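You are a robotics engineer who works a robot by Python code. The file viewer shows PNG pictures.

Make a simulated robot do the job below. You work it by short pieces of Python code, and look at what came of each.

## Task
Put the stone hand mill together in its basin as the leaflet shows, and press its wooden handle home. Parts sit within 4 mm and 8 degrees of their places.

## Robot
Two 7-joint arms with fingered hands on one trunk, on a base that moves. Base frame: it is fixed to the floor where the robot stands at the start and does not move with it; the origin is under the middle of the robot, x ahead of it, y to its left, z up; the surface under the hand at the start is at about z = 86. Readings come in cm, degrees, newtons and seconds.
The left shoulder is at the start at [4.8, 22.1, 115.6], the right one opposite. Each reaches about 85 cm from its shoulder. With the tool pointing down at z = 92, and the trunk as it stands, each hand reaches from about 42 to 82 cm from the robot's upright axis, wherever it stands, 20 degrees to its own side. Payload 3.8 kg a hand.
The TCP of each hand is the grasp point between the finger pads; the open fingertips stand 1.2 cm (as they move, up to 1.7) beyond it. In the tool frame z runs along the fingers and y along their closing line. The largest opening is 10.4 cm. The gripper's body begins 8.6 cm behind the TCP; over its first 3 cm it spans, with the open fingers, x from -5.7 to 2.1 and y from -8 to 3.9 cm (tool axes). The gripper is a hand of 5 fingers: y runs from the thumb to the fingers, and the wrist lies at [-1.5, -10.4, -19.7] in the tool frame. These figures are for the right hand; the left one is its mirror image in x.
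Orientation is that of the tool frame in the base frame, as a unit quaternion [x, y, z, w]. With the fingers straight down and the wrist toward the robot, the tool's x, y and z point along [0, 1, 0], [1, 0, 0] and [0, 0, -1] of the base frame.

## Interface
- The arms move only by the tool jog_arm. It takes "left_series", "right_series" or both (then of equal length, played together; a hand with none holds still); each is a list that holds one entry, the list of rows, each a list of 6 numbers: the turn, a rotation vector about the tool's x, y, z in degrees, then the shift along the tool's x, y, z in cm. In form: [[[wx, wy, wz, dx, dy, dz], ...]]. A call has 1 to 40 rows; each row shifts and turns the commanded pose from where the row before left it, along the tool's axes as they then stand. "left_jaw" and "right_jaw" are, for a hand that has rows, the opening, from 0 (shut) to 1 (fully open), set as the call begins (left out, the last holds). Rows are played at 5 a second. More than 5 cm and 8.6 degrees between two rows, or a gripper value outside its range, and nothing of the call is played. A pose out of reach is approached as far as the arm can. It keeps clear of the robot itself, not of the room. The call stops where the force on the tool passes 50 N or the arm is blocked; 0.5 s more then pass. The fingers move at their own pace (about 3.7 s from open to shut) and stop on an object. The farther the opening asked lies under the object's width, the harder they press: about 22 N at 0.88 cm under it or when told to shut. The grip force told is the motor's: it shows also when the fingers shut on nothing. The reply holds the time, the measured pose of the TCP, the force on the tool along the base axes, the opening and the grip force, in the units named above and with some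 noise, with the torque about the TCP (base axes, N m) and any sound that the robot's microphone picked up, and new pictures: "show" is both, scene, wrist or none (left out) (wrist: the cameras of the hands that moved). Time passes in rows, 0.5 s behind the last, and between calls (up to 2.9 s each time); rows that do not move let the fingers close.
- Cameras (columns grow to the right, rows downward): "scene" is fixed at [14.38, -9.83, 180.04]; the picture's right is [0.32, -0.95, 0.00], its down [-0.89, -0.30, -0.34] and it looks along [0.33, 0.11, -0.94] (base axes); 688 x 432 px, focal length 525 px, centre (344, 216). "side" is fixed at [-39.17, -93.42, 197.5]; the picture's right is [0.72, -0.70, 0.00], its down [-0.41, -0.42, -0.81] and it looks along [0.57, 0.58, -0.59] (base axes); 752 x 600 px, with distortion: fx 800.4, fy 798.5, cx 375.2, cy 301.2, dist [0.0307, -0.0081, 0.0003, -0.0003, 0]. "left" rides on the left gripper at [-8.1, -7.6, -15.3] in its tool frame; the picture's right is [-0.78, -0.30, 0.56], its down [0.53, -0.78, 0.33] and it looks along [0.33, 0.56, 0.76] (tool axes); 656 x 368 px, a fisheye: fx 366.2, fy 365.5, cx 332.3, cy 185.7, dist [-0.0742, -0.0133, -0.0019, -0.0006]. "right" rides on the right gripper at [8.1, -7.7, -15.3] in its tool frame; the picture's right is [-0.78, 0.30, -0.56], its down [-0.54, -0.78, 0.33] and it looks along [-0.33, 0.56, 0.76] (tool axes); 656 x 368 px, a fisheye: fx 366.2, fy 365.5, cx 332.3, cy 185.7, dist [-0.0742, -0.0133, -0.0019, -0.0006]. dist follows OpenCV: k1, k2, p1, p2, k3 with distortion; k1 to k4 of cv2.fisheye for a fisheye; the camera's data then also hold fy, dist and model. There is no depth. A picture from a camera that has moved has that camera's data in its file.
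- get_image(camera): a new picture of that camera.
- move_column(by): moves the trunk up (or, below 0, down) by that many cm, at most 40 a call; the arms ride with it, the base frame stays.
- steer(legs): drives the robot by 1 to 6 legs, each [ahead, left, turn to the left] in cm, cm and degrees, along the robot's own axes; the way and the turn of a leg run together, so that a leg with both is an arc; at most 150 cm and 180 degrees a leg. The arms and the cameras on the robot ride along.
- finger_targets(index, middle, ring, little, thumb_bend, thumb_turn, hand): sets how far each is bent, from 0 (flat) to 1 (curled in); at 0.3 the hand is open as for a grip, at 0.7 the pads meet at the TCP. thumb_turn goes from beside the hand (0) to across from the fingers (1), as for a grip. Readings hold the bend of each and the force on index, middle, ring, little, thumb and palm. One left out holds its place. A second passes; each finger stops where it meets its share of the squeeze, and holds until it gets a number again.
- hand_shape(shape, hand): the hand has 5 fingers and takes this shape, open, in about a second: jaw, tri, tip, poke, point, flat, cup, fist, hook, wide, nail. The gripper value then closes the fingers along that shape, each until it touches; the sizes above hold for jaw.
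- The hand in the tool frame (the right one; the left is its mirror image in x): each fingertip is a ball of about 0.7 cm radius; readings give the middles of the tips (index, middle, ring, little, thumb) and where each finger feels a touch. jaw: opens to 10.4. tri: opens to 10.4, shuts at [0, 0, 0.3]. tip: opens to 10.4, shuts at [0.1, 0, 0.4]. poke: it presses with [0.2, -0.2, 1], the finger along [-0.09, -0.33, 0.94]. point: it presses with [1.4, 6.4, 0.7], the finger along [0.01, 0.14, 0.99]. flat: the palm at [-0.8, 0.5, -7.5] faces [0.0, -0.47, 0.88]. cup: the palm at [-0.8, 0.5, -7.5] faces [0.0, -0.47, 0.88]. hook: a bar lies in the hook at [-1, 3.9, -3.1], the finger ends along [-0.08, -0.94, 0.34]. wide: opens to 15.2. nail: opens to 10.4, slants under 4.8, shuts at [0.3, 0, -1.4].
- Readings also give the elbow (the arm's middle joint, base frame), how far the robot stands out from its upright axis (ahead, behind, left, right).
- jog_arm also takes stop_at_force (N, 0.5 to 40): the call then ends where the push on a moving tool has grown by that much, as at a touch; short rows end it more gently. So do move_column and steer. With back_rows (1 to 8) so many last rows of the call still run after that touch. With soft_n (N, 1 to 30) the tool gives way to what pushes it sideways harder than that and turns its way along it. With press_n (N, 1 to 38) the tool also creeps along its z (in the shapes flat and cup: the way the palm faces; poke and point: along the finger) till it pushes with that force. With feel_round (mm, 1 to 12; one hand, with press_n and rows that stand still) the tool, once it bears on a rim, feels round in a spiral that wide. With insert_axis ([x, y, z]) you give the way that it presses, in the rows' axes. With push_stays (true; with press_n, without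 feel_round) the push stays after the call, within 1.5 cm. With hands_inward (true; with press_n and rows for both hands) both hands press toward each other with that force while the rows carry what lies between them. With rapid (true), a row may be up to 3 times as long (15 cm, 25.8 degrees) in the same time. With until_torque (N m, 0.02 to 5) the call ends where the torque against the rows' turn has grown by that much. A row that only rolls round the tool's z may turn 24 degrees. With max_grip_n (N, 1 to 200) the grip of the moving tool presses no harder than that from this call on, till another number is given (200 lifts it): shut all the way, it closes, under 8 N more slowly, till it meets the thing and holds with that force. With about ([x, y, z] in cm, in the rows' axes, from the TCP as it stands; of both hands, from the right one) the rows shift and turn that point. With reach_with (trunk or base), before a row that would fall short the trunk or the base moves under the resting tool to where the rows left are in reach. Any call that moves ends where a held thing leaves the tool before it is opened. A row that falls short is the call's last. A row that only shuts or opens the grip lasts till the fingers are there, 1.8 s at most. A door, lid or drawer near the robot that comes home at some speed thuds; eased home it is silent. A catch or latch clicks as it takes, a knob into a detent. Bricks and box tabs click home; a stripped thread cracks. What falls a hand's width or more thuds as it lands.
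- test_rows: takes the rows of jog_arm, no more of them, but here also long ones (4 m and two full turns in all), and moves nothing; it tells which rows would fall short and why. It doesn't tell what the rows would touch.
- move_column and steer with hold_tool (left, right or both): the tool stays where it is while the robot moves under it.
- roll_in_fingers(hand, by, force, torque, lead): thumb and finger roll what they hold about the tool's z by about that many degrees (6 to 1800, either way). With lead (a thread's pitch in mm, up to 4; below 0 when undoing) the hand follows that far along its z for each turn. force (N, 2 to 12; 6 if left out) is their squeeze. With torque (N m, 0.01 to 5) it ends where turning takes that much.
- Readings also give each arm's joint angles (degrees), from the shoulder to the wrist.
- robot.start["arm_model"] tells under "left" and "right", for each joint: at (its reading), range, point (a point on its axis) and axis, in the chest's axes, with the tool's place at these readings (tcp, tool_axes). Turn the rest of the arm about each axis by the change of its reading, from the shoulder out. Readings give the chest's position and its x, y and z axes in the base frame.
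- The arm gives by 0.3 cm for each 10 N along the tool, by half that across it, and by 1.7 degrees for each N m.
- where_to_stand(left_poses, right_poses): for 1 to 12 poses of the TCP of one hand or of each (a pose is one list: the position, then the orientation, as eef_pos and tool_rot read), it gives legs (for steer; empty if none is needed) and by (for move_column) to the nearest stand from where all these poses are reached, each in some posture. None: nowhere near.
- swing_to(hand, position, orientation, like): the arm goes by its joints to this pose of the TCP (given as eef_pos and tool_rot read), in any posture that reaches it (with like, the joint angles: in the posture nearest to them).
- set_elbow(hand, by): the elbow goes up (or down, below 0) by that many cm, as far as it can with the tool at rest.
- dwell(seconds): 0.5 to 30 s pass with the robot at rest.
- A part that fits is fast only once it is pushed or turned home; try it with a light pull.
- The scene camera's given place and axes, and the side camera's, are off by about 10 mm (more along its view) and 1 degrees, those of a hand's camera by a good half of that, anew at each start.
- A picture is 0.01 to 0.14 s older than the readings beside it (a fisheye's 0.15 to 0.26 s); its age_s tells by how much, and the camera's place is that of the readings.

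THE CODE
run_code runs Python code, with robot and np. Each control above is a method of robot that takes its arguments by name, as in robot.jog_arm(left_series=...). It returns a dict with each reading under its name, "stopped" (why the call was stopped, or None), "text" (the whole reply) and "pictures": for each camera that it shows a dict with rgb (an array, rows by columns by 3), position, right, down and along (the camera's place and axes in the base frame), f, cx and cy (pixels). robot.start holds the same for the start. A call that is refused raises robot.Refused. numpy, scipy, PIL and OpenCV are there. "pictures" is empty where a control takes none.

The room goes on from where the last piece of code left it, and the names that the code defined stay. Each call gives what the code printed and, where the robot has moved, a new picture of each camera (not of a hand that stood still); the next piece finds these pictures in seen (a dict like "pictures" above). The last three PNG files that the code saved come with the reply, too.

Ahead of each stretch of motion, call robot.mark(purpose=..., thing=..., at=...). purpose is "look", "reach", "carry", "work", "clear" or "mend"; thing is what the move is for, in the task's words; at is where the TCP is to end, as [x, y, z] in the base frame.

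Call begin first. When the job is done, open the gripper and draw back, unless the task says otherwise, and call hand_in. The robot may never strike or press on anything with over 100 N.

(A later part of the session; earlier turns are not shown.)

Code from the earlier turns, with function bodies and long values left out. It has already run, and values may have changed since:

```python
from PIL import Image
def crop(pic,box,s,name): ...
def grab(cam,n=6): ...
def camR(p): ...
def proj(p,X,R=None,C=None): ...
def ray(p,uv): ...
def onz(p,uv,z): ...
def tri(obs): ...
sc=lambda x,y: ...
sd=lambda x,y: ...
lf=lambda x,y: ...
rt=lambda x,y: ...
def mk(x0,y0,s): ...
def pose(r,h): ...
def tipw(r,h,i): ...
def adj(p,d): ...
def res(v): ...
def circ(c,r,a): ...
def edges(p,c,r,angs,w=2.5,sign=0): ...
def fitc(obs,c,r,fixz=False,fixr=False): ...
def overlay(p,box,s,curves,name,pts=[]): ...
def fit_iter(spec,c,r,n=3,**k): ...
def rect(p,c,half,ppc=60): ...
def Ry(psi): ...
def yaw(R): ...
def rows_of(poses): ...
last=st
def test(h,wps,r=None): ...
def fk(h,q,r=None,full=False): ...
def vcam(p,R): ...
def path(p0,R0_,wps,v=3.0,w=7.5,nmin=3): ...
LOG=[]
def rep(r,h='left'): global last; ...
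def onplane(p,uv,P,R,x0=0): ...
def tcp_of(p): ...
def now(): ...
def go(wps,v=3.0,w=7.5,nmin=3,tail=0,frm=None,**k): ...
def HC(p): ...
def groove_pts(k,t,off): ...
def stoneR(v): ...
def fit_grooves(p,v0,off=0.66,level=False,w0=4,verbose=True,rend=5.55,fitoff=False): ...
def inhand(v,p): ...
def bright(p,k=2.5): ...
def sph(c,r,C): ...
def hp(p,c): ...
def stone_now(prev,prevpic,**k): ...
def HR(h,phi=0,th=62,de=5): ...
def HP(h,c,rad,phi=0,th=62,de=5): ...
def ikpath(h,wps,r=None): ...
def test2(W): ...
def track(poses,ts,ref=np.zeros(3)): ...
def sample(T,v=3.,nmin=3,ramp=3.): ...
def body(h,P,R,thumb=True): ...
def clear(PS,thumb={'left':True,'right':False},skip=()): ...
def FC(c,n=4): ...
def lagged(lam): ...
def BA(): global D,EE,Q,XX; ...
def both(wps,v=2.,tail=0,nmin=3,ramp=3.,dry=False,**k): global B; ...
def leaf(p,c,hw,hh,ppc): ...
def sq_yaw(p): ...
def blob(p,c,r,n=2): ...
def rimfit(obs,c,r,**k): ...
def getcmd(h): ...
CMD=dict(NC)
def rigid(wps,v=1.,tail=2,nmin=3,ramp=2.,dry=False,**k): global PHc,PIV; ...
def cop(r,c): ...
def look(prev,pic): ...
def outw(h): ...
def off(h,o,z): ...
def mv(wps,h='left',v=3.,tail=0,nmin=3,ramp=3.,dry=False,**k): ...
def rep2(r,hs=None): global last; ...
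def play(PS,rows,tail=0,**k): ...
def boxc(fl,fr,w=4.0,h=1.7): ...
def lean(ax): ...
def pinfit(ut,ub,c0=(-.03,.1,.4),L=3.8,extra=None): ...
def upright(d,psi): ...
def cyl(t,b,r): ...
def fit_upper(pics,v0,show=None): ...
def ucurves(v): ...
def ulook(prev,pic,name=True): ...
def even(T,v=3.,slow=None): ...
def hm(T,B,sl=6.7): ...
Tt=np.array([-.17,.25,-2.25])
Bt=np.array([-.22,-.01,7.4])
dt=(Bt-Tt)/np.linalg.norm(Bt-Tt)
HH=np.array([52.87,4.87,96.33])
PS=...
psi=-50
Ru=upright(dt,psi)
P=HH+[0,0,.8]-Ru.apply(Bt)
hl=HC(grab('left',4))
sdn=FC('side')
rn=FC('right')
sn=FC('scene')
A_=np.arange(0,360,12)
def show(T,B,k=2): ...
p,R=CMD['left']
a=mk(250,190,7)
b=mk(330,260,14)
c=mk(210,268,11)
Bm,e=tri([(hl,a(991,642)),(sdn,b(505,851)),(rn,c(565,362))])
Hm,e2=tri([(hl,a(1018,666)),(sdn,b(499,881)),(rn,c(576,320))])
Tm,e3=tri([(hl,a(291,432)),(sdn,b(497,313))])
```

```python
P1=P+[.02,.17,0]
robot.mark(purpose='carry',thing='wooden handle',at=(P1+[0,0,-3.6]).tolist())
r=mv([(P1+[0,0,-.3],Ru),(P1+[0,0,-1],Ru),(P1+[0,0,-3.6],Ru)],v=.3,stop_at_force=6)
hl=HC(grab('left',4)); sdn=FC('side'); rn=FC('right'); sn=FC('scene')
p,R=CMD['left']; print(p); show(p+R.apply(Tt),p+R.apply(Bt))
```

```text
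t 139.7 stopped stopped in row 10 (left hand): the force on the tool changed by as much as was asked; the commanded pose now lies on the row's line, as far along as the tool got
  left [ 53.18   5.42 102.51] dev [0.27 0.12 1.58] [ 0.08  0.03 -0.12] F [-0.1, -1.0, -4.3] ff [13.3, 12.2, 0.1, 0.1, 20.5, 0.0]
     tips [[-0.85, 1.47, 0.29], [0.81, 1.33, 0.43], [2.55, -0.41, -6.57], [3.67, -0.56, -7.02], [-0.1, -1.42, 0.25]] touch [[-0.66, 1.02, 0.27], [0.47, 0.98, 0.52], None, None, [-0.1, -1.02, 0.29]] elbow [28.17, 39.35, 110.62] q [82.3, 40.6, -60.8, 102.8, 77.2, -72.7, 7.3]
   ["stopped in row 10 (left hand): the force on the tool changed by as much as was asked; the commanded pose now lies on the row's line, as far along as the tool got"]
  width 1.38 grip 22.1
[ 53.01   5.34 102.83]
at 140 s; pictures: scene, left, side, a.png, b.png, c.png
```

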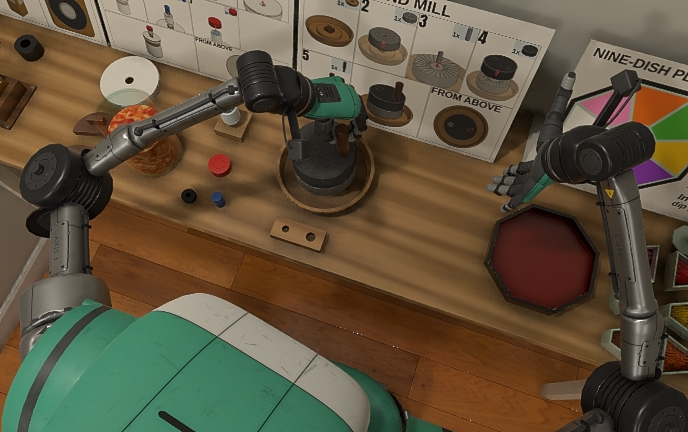

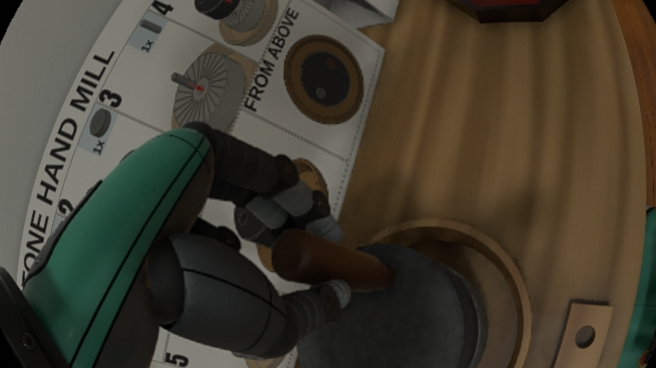

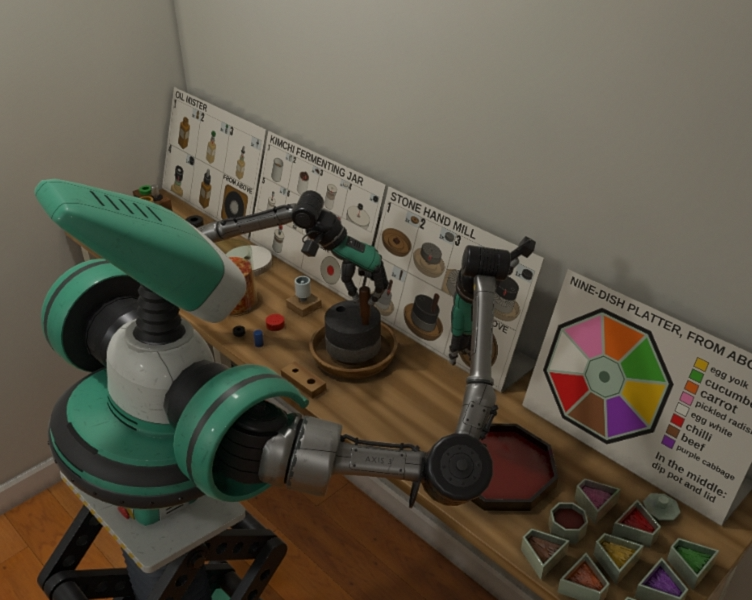

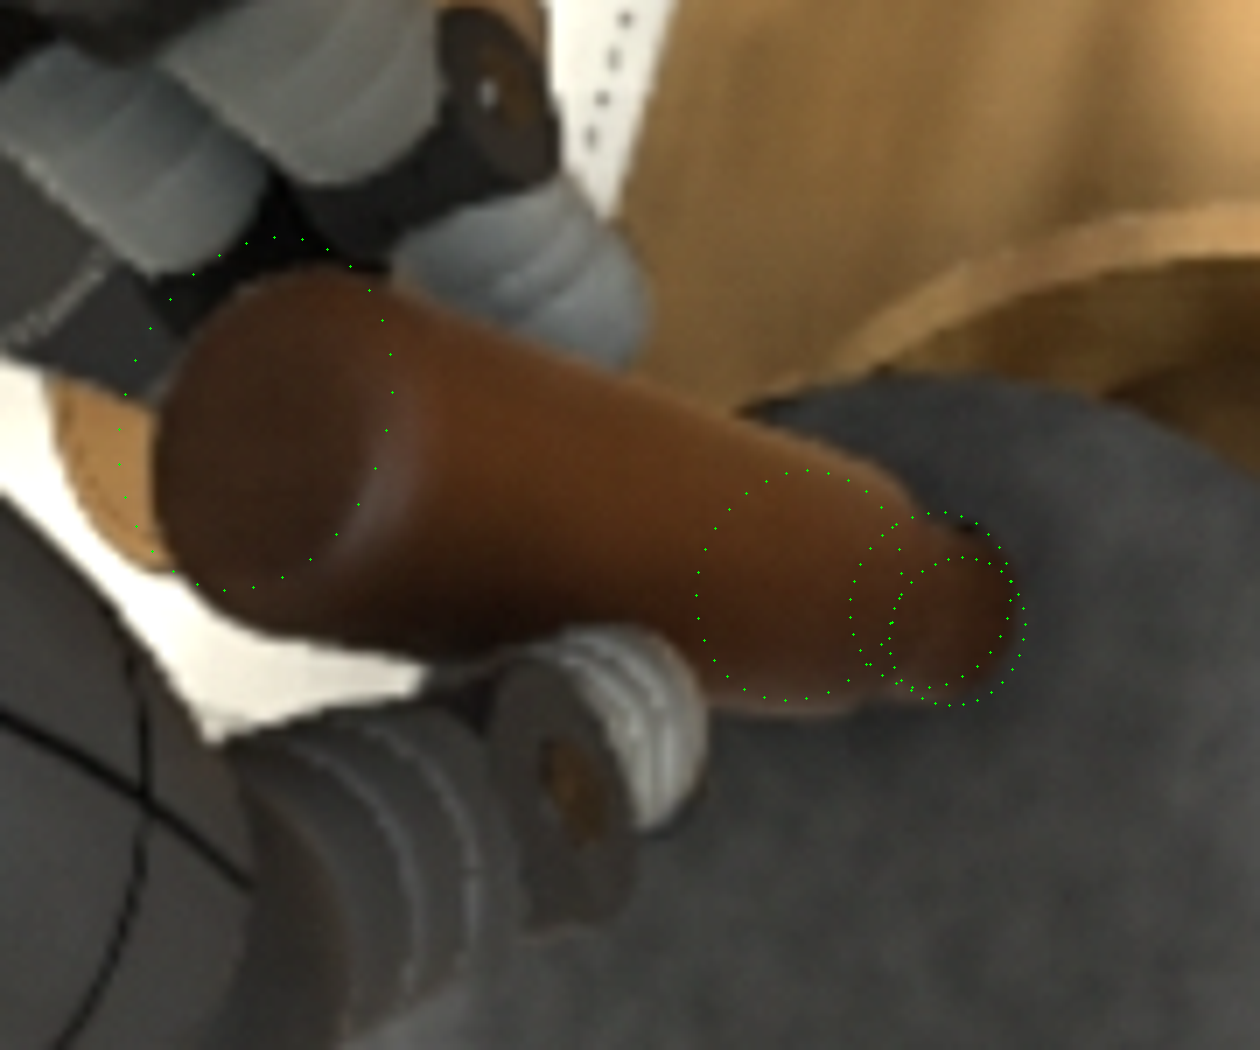

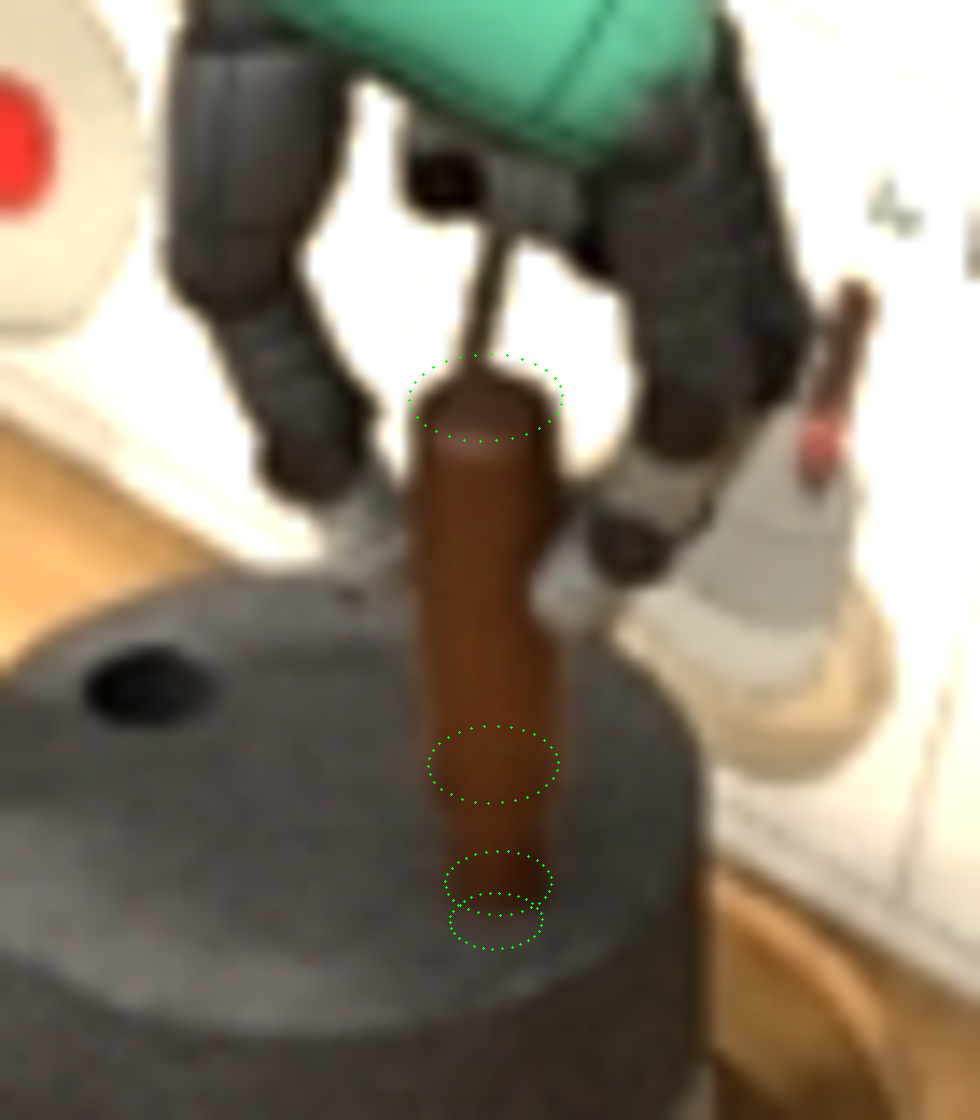

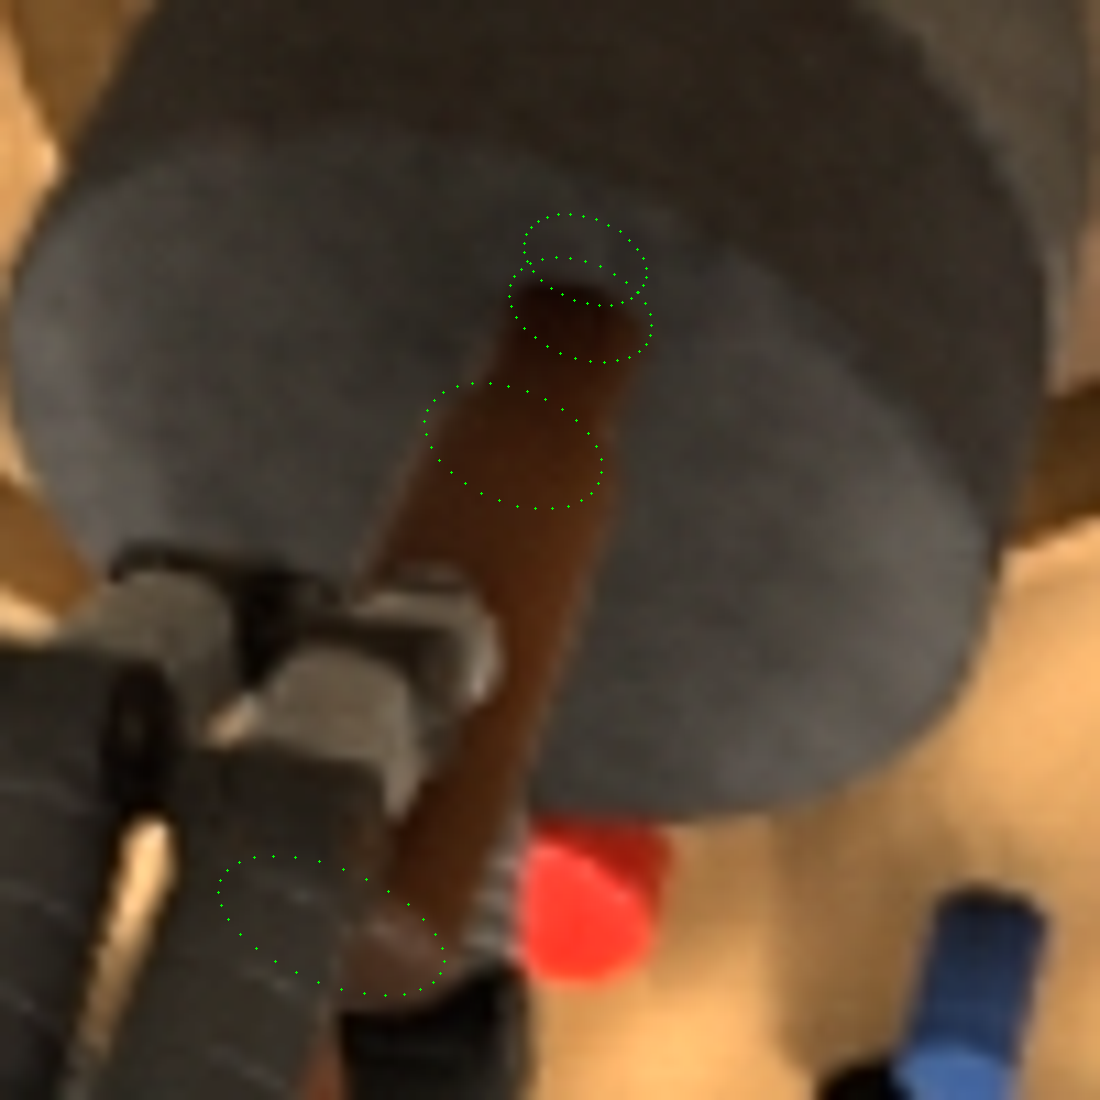

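```python
Tm2,e3=tri([(hl,a(291,452)),(sdn,b(484,413))]); print(Tm2,e3,Tm2-Hm)
crop(bright(sn,2),(315,100,375,175),14,'a.png')
overlay(bright(sn,2),(315,100,375,175),14,[circ(Hm+[0,0,8.45],1.12,A_),circ(Hm,.8,A_)],'a.png')
overlay(bright(sdn,2.5),(330,260,400,340),14,[circ(Hm+[0,0,8.45],1.12,A_),circ(Hm,.8,A_)],'b.png')
print(last['text'])
print([ (l['clock'], l['left_ft_force']) for l in LOG[-25:]])
```

```text
[ 53.02   5.22 104.68] [array([-1.2, -0.6]), array([-0.2,  0.2])] [0.23 0.36 8.26]
clock: 139.7
left_eef_pos: [53.18, 5.42, 102.51]
left_tool_rot: [0.94, 0.341, 0.007, 0.011]
left_ft_force: [-0.1, -1.0, -4.3]
left_wrist_torque: [0.01, 0.01, -0.02]
left_width: 1.38
left_grip_force: 22.1
left_shape: tri
left_bend: [0.64, 0.65, 1.0, 1.0, 0.64, 1.0]
left_finger forces: [13.3, 12.2, 0.1, 0.1, 20.5, 0.0]
left_fingertips: [[-0.85, 1.47, 0.29], [0.81, 1.33, 0.43], [2.55, -0.41, -6.57], [3.67, -0.56, -7.02], [-0.1, -1.42, 0.25]]
left_touch: [[-0.66, 1.02, 0.27], [0.47, 0.98, 0.52], -, -, [-0.1, -1.02, 0.29]]
left_joint angles: [82.3, 40.6, -60.8, 102.8, 77.2, -72.7, 7.3]
left_elbow: [28.17, 39.35, 110.62]
right_eef_pos: [53.53, -17.06, 111.49]
right_tool_rot: [0.852, -0.036, 0.105, -0.511]
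right_ft_force: [0.8, 0.3, 0.0]
right_wrist_torque: [0.0, -0.03, -0.02]
right_width: 16.69
right_grip_force: 0.1
right_shape: fingers
right_bend: [0.09, 0.15, 0.2, 0.0, 0.0, 0.0]
right_finger forces: [0.0, 0.0, 0.1, 0.0, 0.1, 0.1]
right_fingertips: [[0.79, 8.57, -1.28], [-1.03, 8.45, -0.29], [-2.89, 7.38, -0.44], [-5.44, 7.72, -3.83], [10.72, -4.68, -9.0]]
right_joint angles: [78.6, 51.4, -41.3, 98.1, -87.7, 99.7, -38.8]
right_elbow: [24.09, -43.81, 111.28]
left joints allow a turn about the tool's z of: [110.0, -190.0]
trunk travel left (down, up): [-23.4, 22.3]
robot x, y, heading: [0.26, -0.15, -0.4]
stands out: [62.9, 31.8, 46.8, 51.6]
chest position: [0.9, 0.05, 116.0]
chest axes: [[0.9913, 0.0, -0.1318], [0.0, 1.0, 0.0001], [0.1318, -0.0001, 0.9913]]
stopped in row 10 (left hand): the force on the tool changed by as much as was asked; the commanded pose now lies on the row's line, as far along as the tool got
[(80.5, [0.7, 0.2, 0.4]), (81.0, [0.1, -0.1, -0.3]), (86.7, [1.0, 0.7, 3.8]), (87.4, [0.9, 0.8, 0.9]), (89.5, [-1.0, -0.9, 0.8]), (91.7, [-0.7, 0.4, 0.0]), (94.7, [-1.0, -0.7, 0.5]), (97.0, [0.1, -0.6, 3.7]), (98.5, [-0.1, 0.5, 2.4]), (99.8, [0.6, 0.3, -0.1]), (101.1, [-1.0, -0.2, 0.8]), (105.2, [0.0, 0.4, -0.2]), (107.8, [-0.2, -0.7, -0.4]), (111.1, [1.1, 20.6, 0.4]), (112.8, [4.5, 19.3, -5.2]), (117.7, [2.5, 21.4, -5.5]), (119.8, [3.2, 20.8, -6.9]), (121.6, [3.3, 21.0, 2.2]), (126.9, [0.1, 0.7, 0.2]), (127.8, [0.4, 0.5, -1.0]), (129.8, [0.3, -0.1, -0.3]), (132.1, [0.1, -0.1, 0.0]), (134.1, [0.4, 0.9, -0.2]), (137.2, [0.5, 0.2, -0.2]), (139.7, [-0.1, -1.0, -4.3])]
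at 140 s; pictures: a.png, b.png
```

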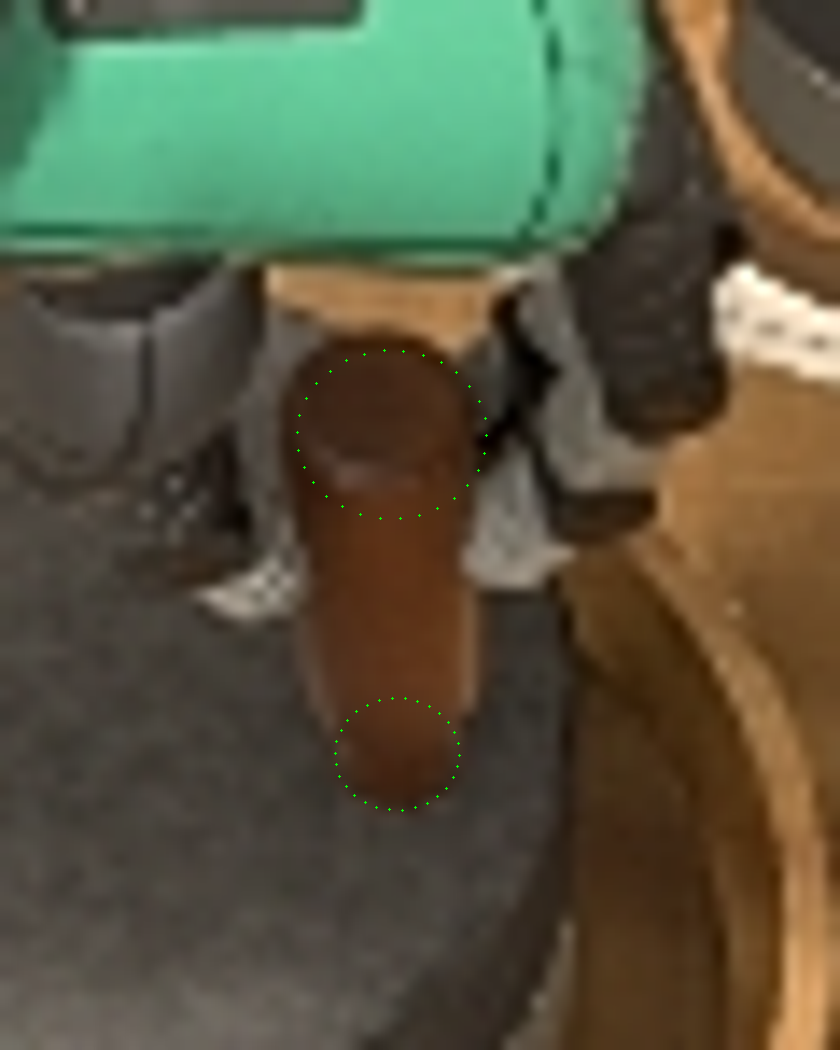

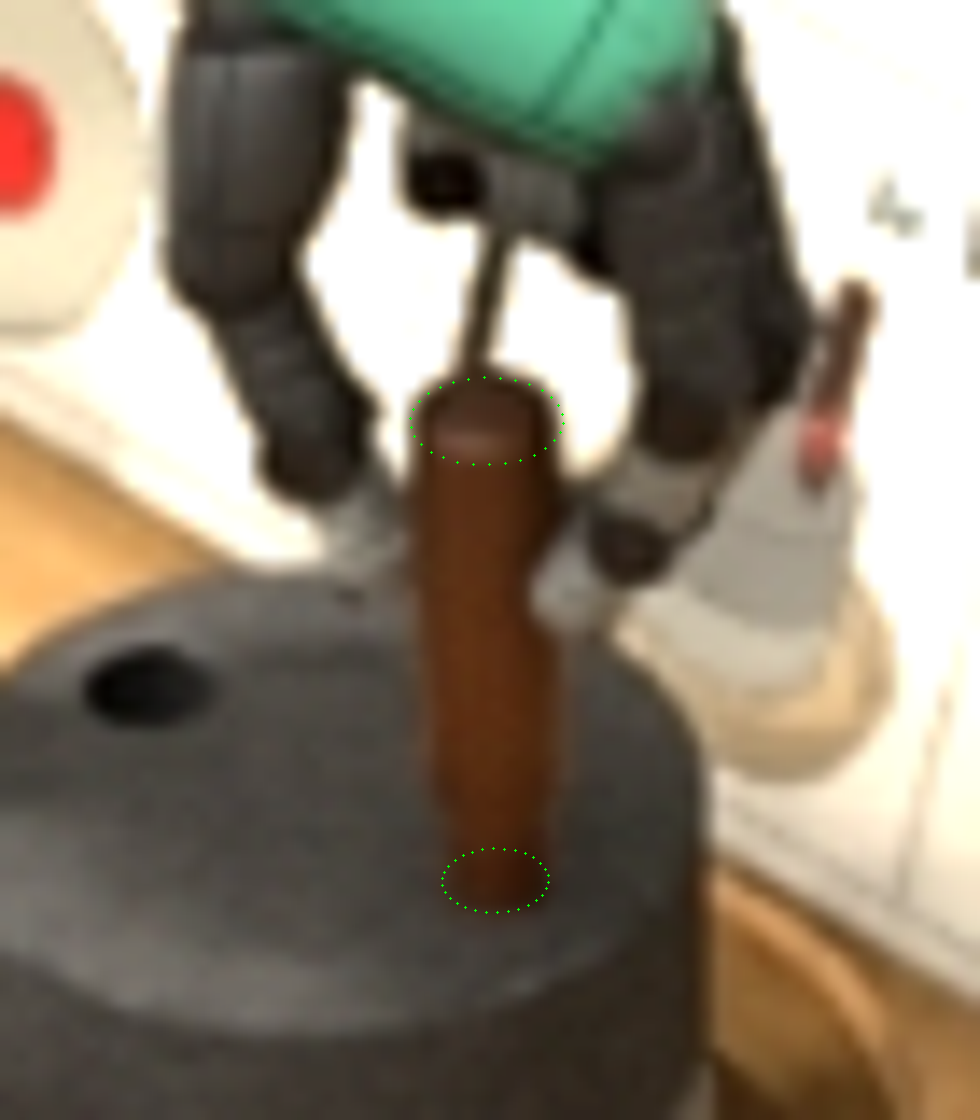

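```python
P2=np.array([52.92,5.2,99.9])
robot.mark(purpose='work',thing='wooden handle',at=[52.92,5.2,100.8])
r=mv([([52.93,5.22,102.3],Ru),(P2,Ru)],v=.22,ramp=2,tail=2,stop_at_force=30)
print(r['left_ft_force'])
hl=HC(grab('left',4)); sdn=FC('side'); rn=FC('right'); sn=FC('scene')
print(CMD['left'][0]); show(HH+[0,0,6.7],HH+[0,0.001,-2.9])
```

```text
t 143.3 stopped None
  left [ 52.86   5.12 101.05] dev [-0.06 -0.08  1.15] [-0.58 -0.82 -0.12] F [0.42, 1.04, 19.88] ff [12.0, 12.1, 0.0, 0.0, 24.3, 0.1]
     tips [[-0.94, 1.48, 0.27], [0.86, 1.38, 0.28], [2.55, -0.41, -6.57], [3.67, -0.56, -7.02], [-0.02, -1.42, 0.26]] touch [[-0.8, 1.1, 0.33], [0.53, 1.09, 0.55], None, None, [-0.04, -1.04, 0.15]] elbow [27.6, 39.44, 109.81] q [80.1, 41.2, -61.2, 103.9, 75.2, -70.3, 7.5]
   ['heard: snap']
  width 1.49 grip 22.2
[0.1, 0.3, 20.1]
[52.92  5.2  99.9 ]
at 143 s; pictures: scene, left, side, a.png, b.png, c.png
```

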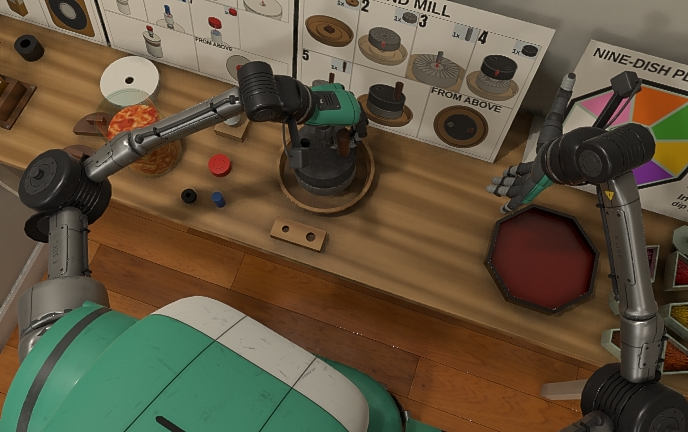

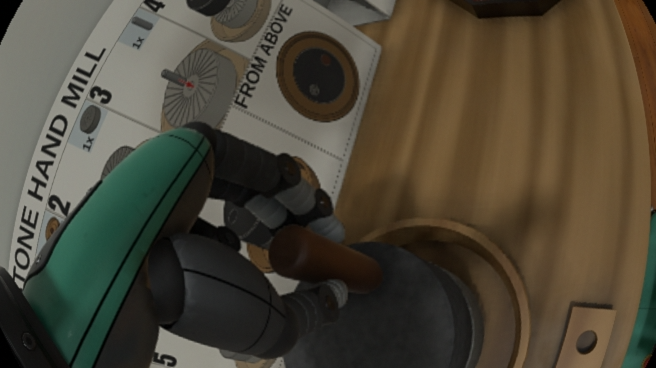

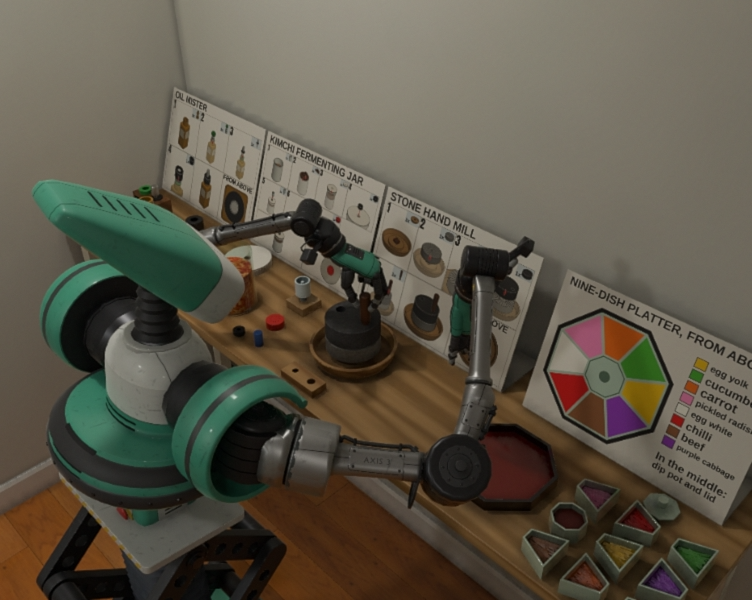

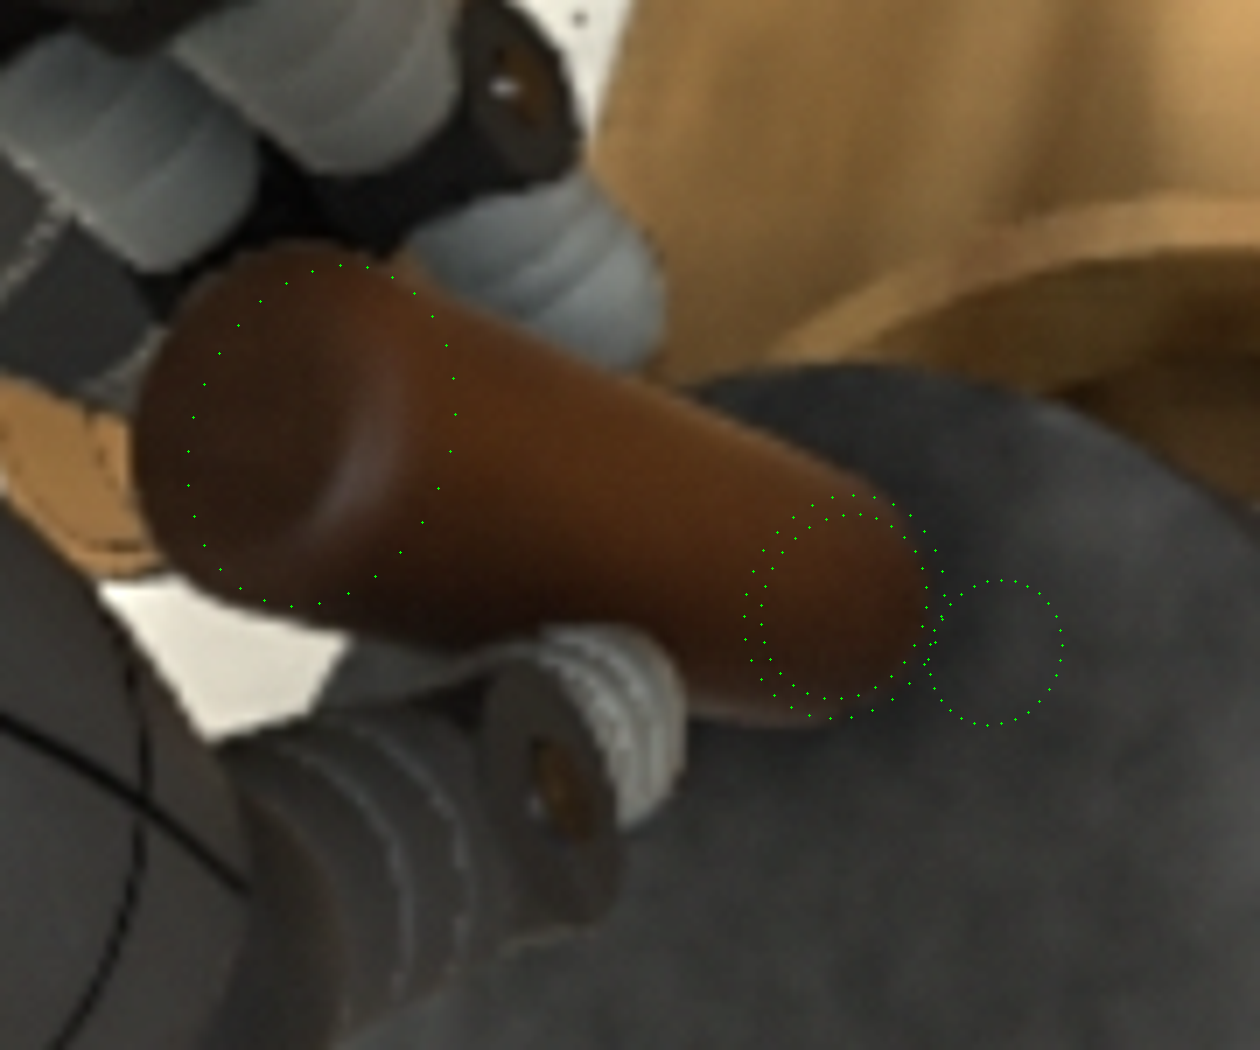

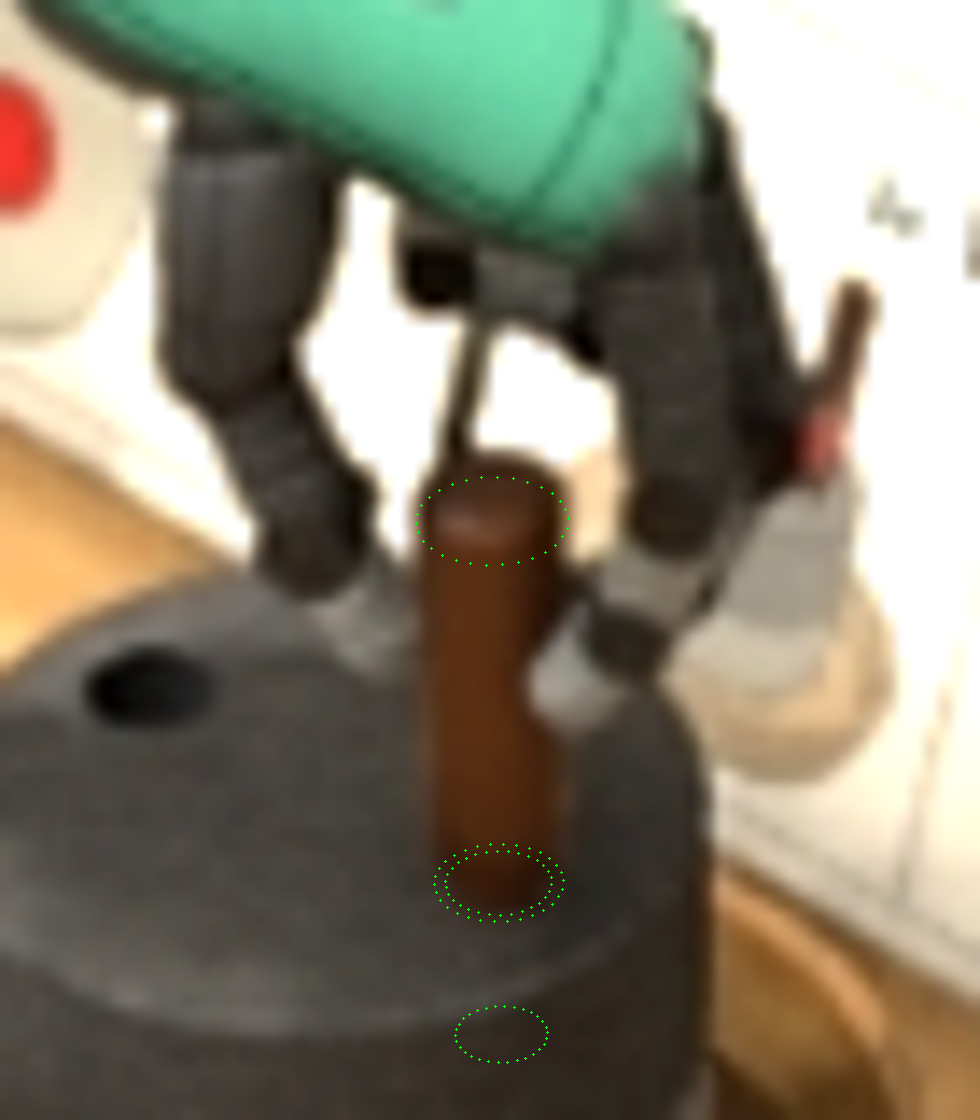

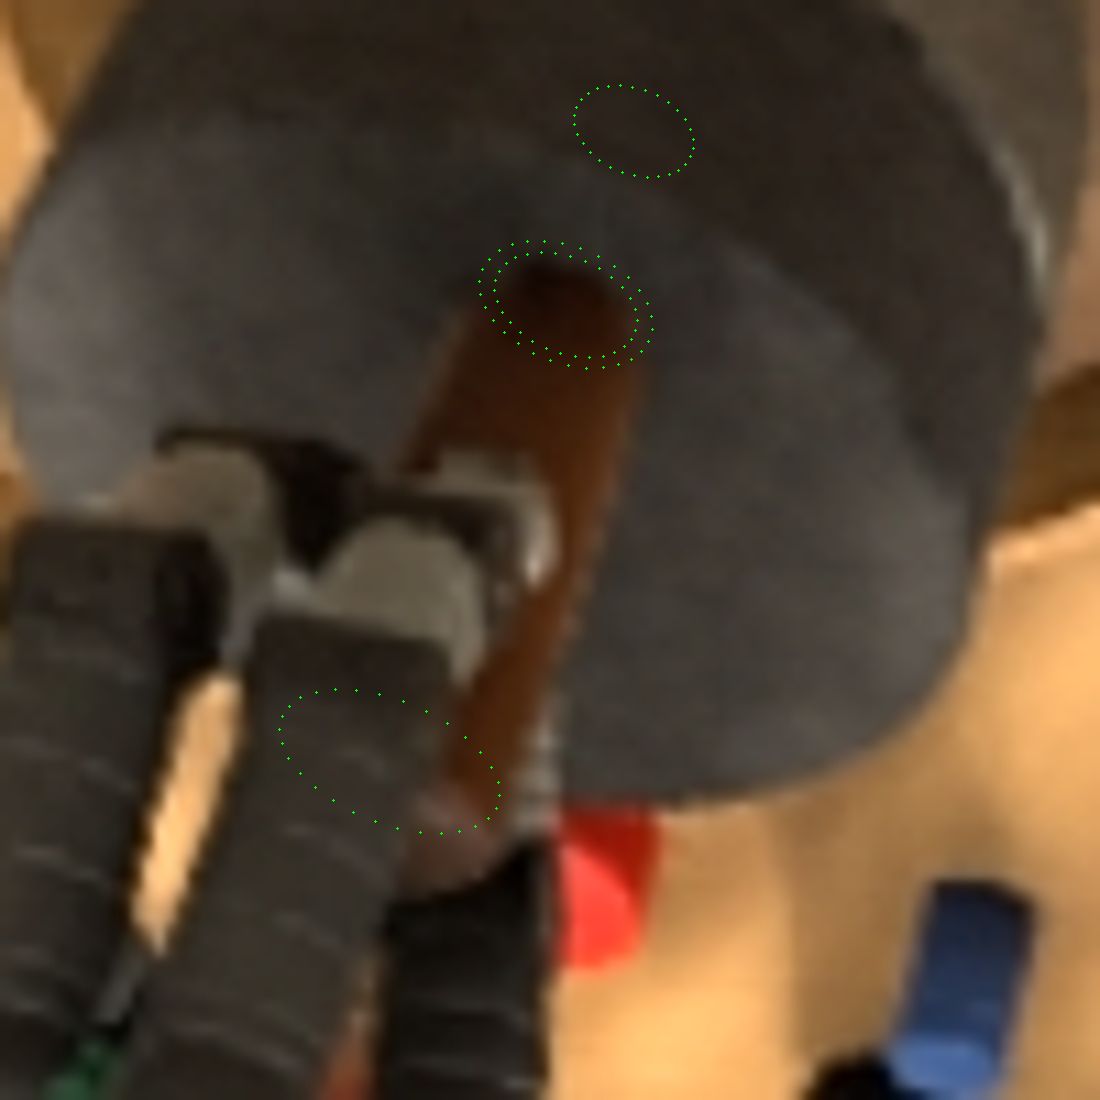

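```python
rn=FC('right',8); sdn=FC('side',8); sn=FC('scene',8)
im=Image.fromarray(bright(rn,2.5)['rgb']).crop((235,275,290,330)).resize((1100,1100),Image.BICUBIC).rotate(195); im.save('a.png')
crop(bright(sdn,3),(345,285,450,345),12,'b.png')
crop(bright(sn,2),(295,65,425,170),9,'c.png')
print(tri([(hl,a(270,428)),(sdn,b(492,498))]))
```

```text
(array([ 52.9 ,   4.92, 103.42]), [array([-0.1, -0.3]), array([-0.1, -0. ])])
at 143 s; pictures: a.png, b.png, c.png
```

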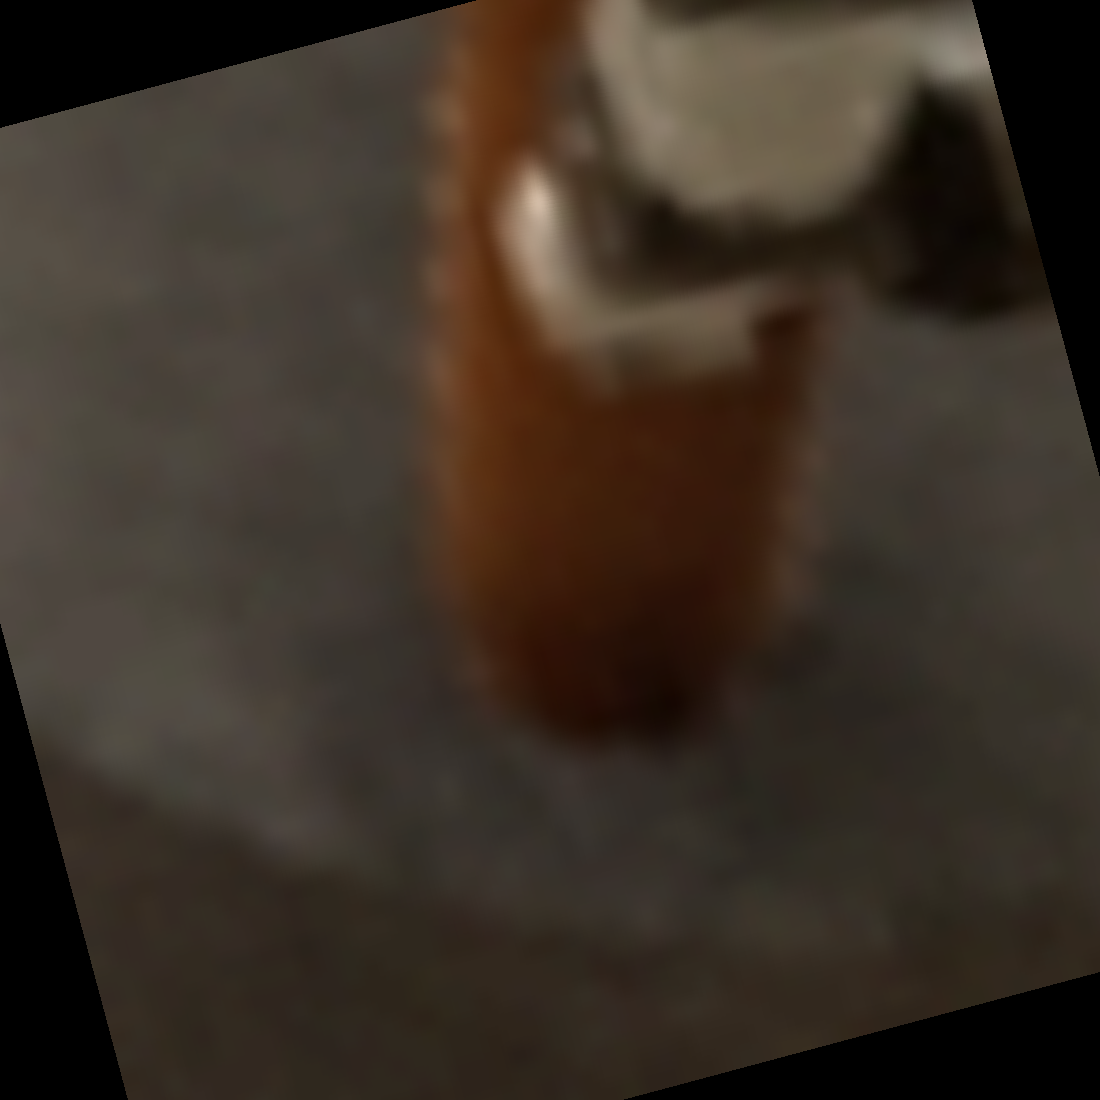

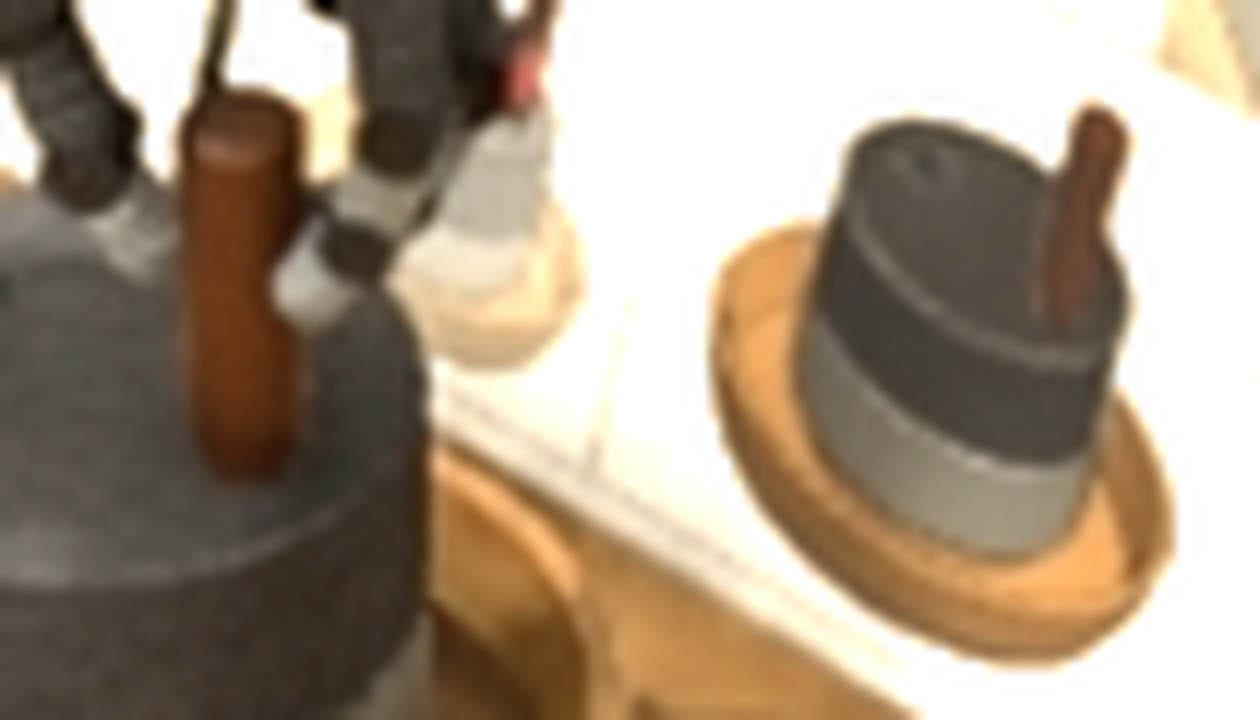

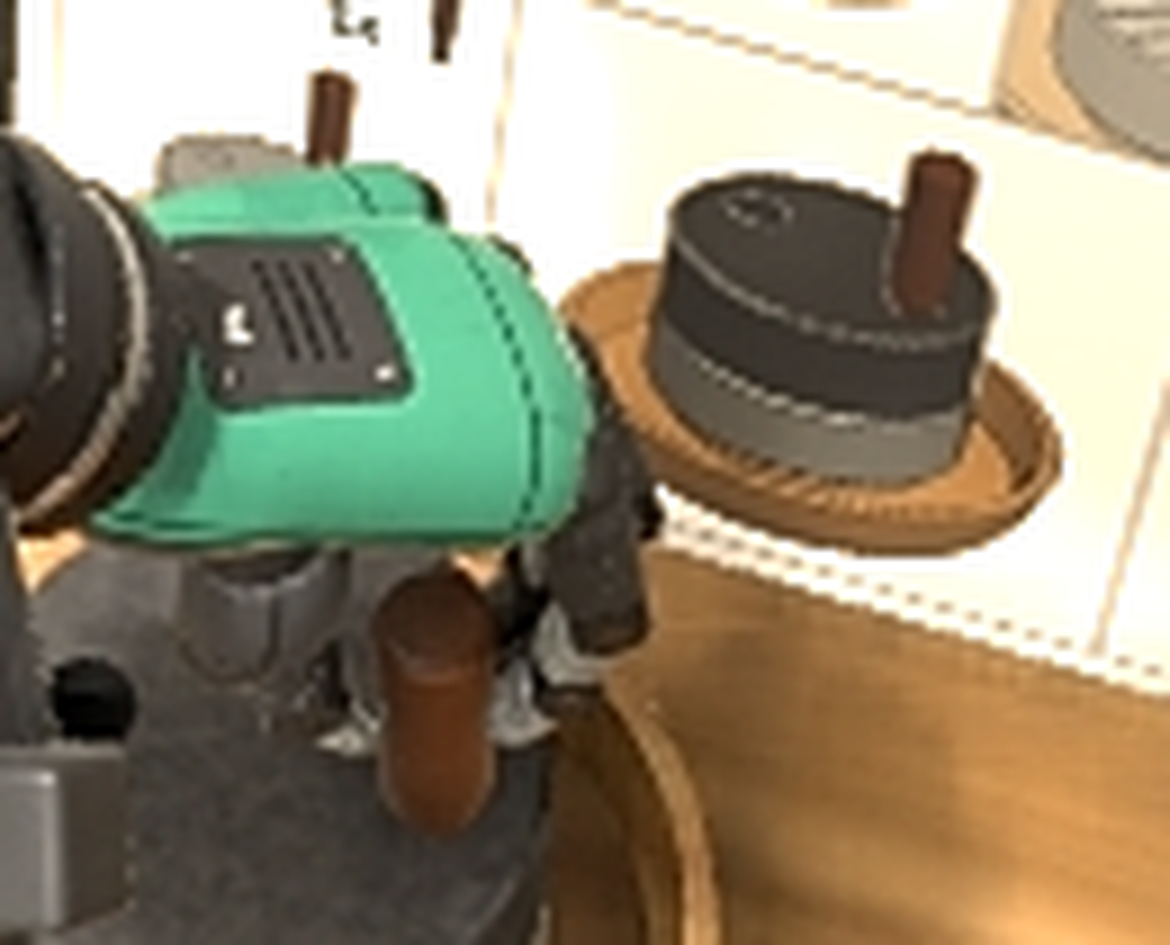

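```python
sd0=sdn
r=mv([(P2+[0,0,-.4],Ru)],v=.2,nmin=2,ramp=1,tail=2)
sdn=FC('side',8); hl=HC(grab('left',2))
import cv2
def shift(p0,p1,box):
    g=lambda p:cv2.resize(p['rgb'][box[1]:box[3],box[0]:box[2]].astype(np.float32),None,fx=10,fy=10,interpolation=cv2.INTER_CUBIC)
    return np.hstack([g(p0),g(p1)])
Image.fromarray(np.clip(shift(sd0,sdn,(345,280,390,335))*2.5,0,255).astype(np.uint8)).resize((1800,1100)).save('a.png')
for p_ in(sd0,sdn): print((p_['rgb'][289:303,363:366,0].mean(1)).round(0), (p_['rgb'][318:329,364:367,0].mean(1)).round(0))
crop(bright(hl,2),(250,190,430,340),7,'b.png')
```

```text
t 144.4 stopped None
  left [ 52.97   5.18 100.98] dev [ 0.05 -0.02  1.48] [-0.61 -1.07 -0.12] F [-0.21, 0.94, 23.21] ff [13.2, 12.8, 0.1, 0.0, 24.4, 0.0]
     tips [[-0.94, 1.48, 0.27], [0.86, 1.38, 0.28], [2.55, -0.41, -6.57], [3.67, -0.56, -7.02], [-0.02, -1.42, 0.26]] touch [[-0.84, 1.24, 0.28], [0.45, 1.04, 0.47], None, None, [0.0, -0.94, 0.24]] elbow [27.67, 39.6, 109.86] q [79.8, 41.4, -61.2, 103.9, 75.1, -69.9, 7.3]
  width 1.55 grip 21.7
[ 91. 104.  85.  40.  25.  28.  29.  35.  42.  43.  36.  34.  35.  35.] [31. 30. 28. 25. 23. 21. 20. 23. 24. 24. 24.]
[ 91. 103.  84.  38.  22.  25.  27.  33.  41.  42.  36.  34.  34.  35.] [32. 30. 29. 26. 23. 21. 20. 22. 24. 25. 25.]
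at 144 s; pictures: scene, side, a.png, b.png
```

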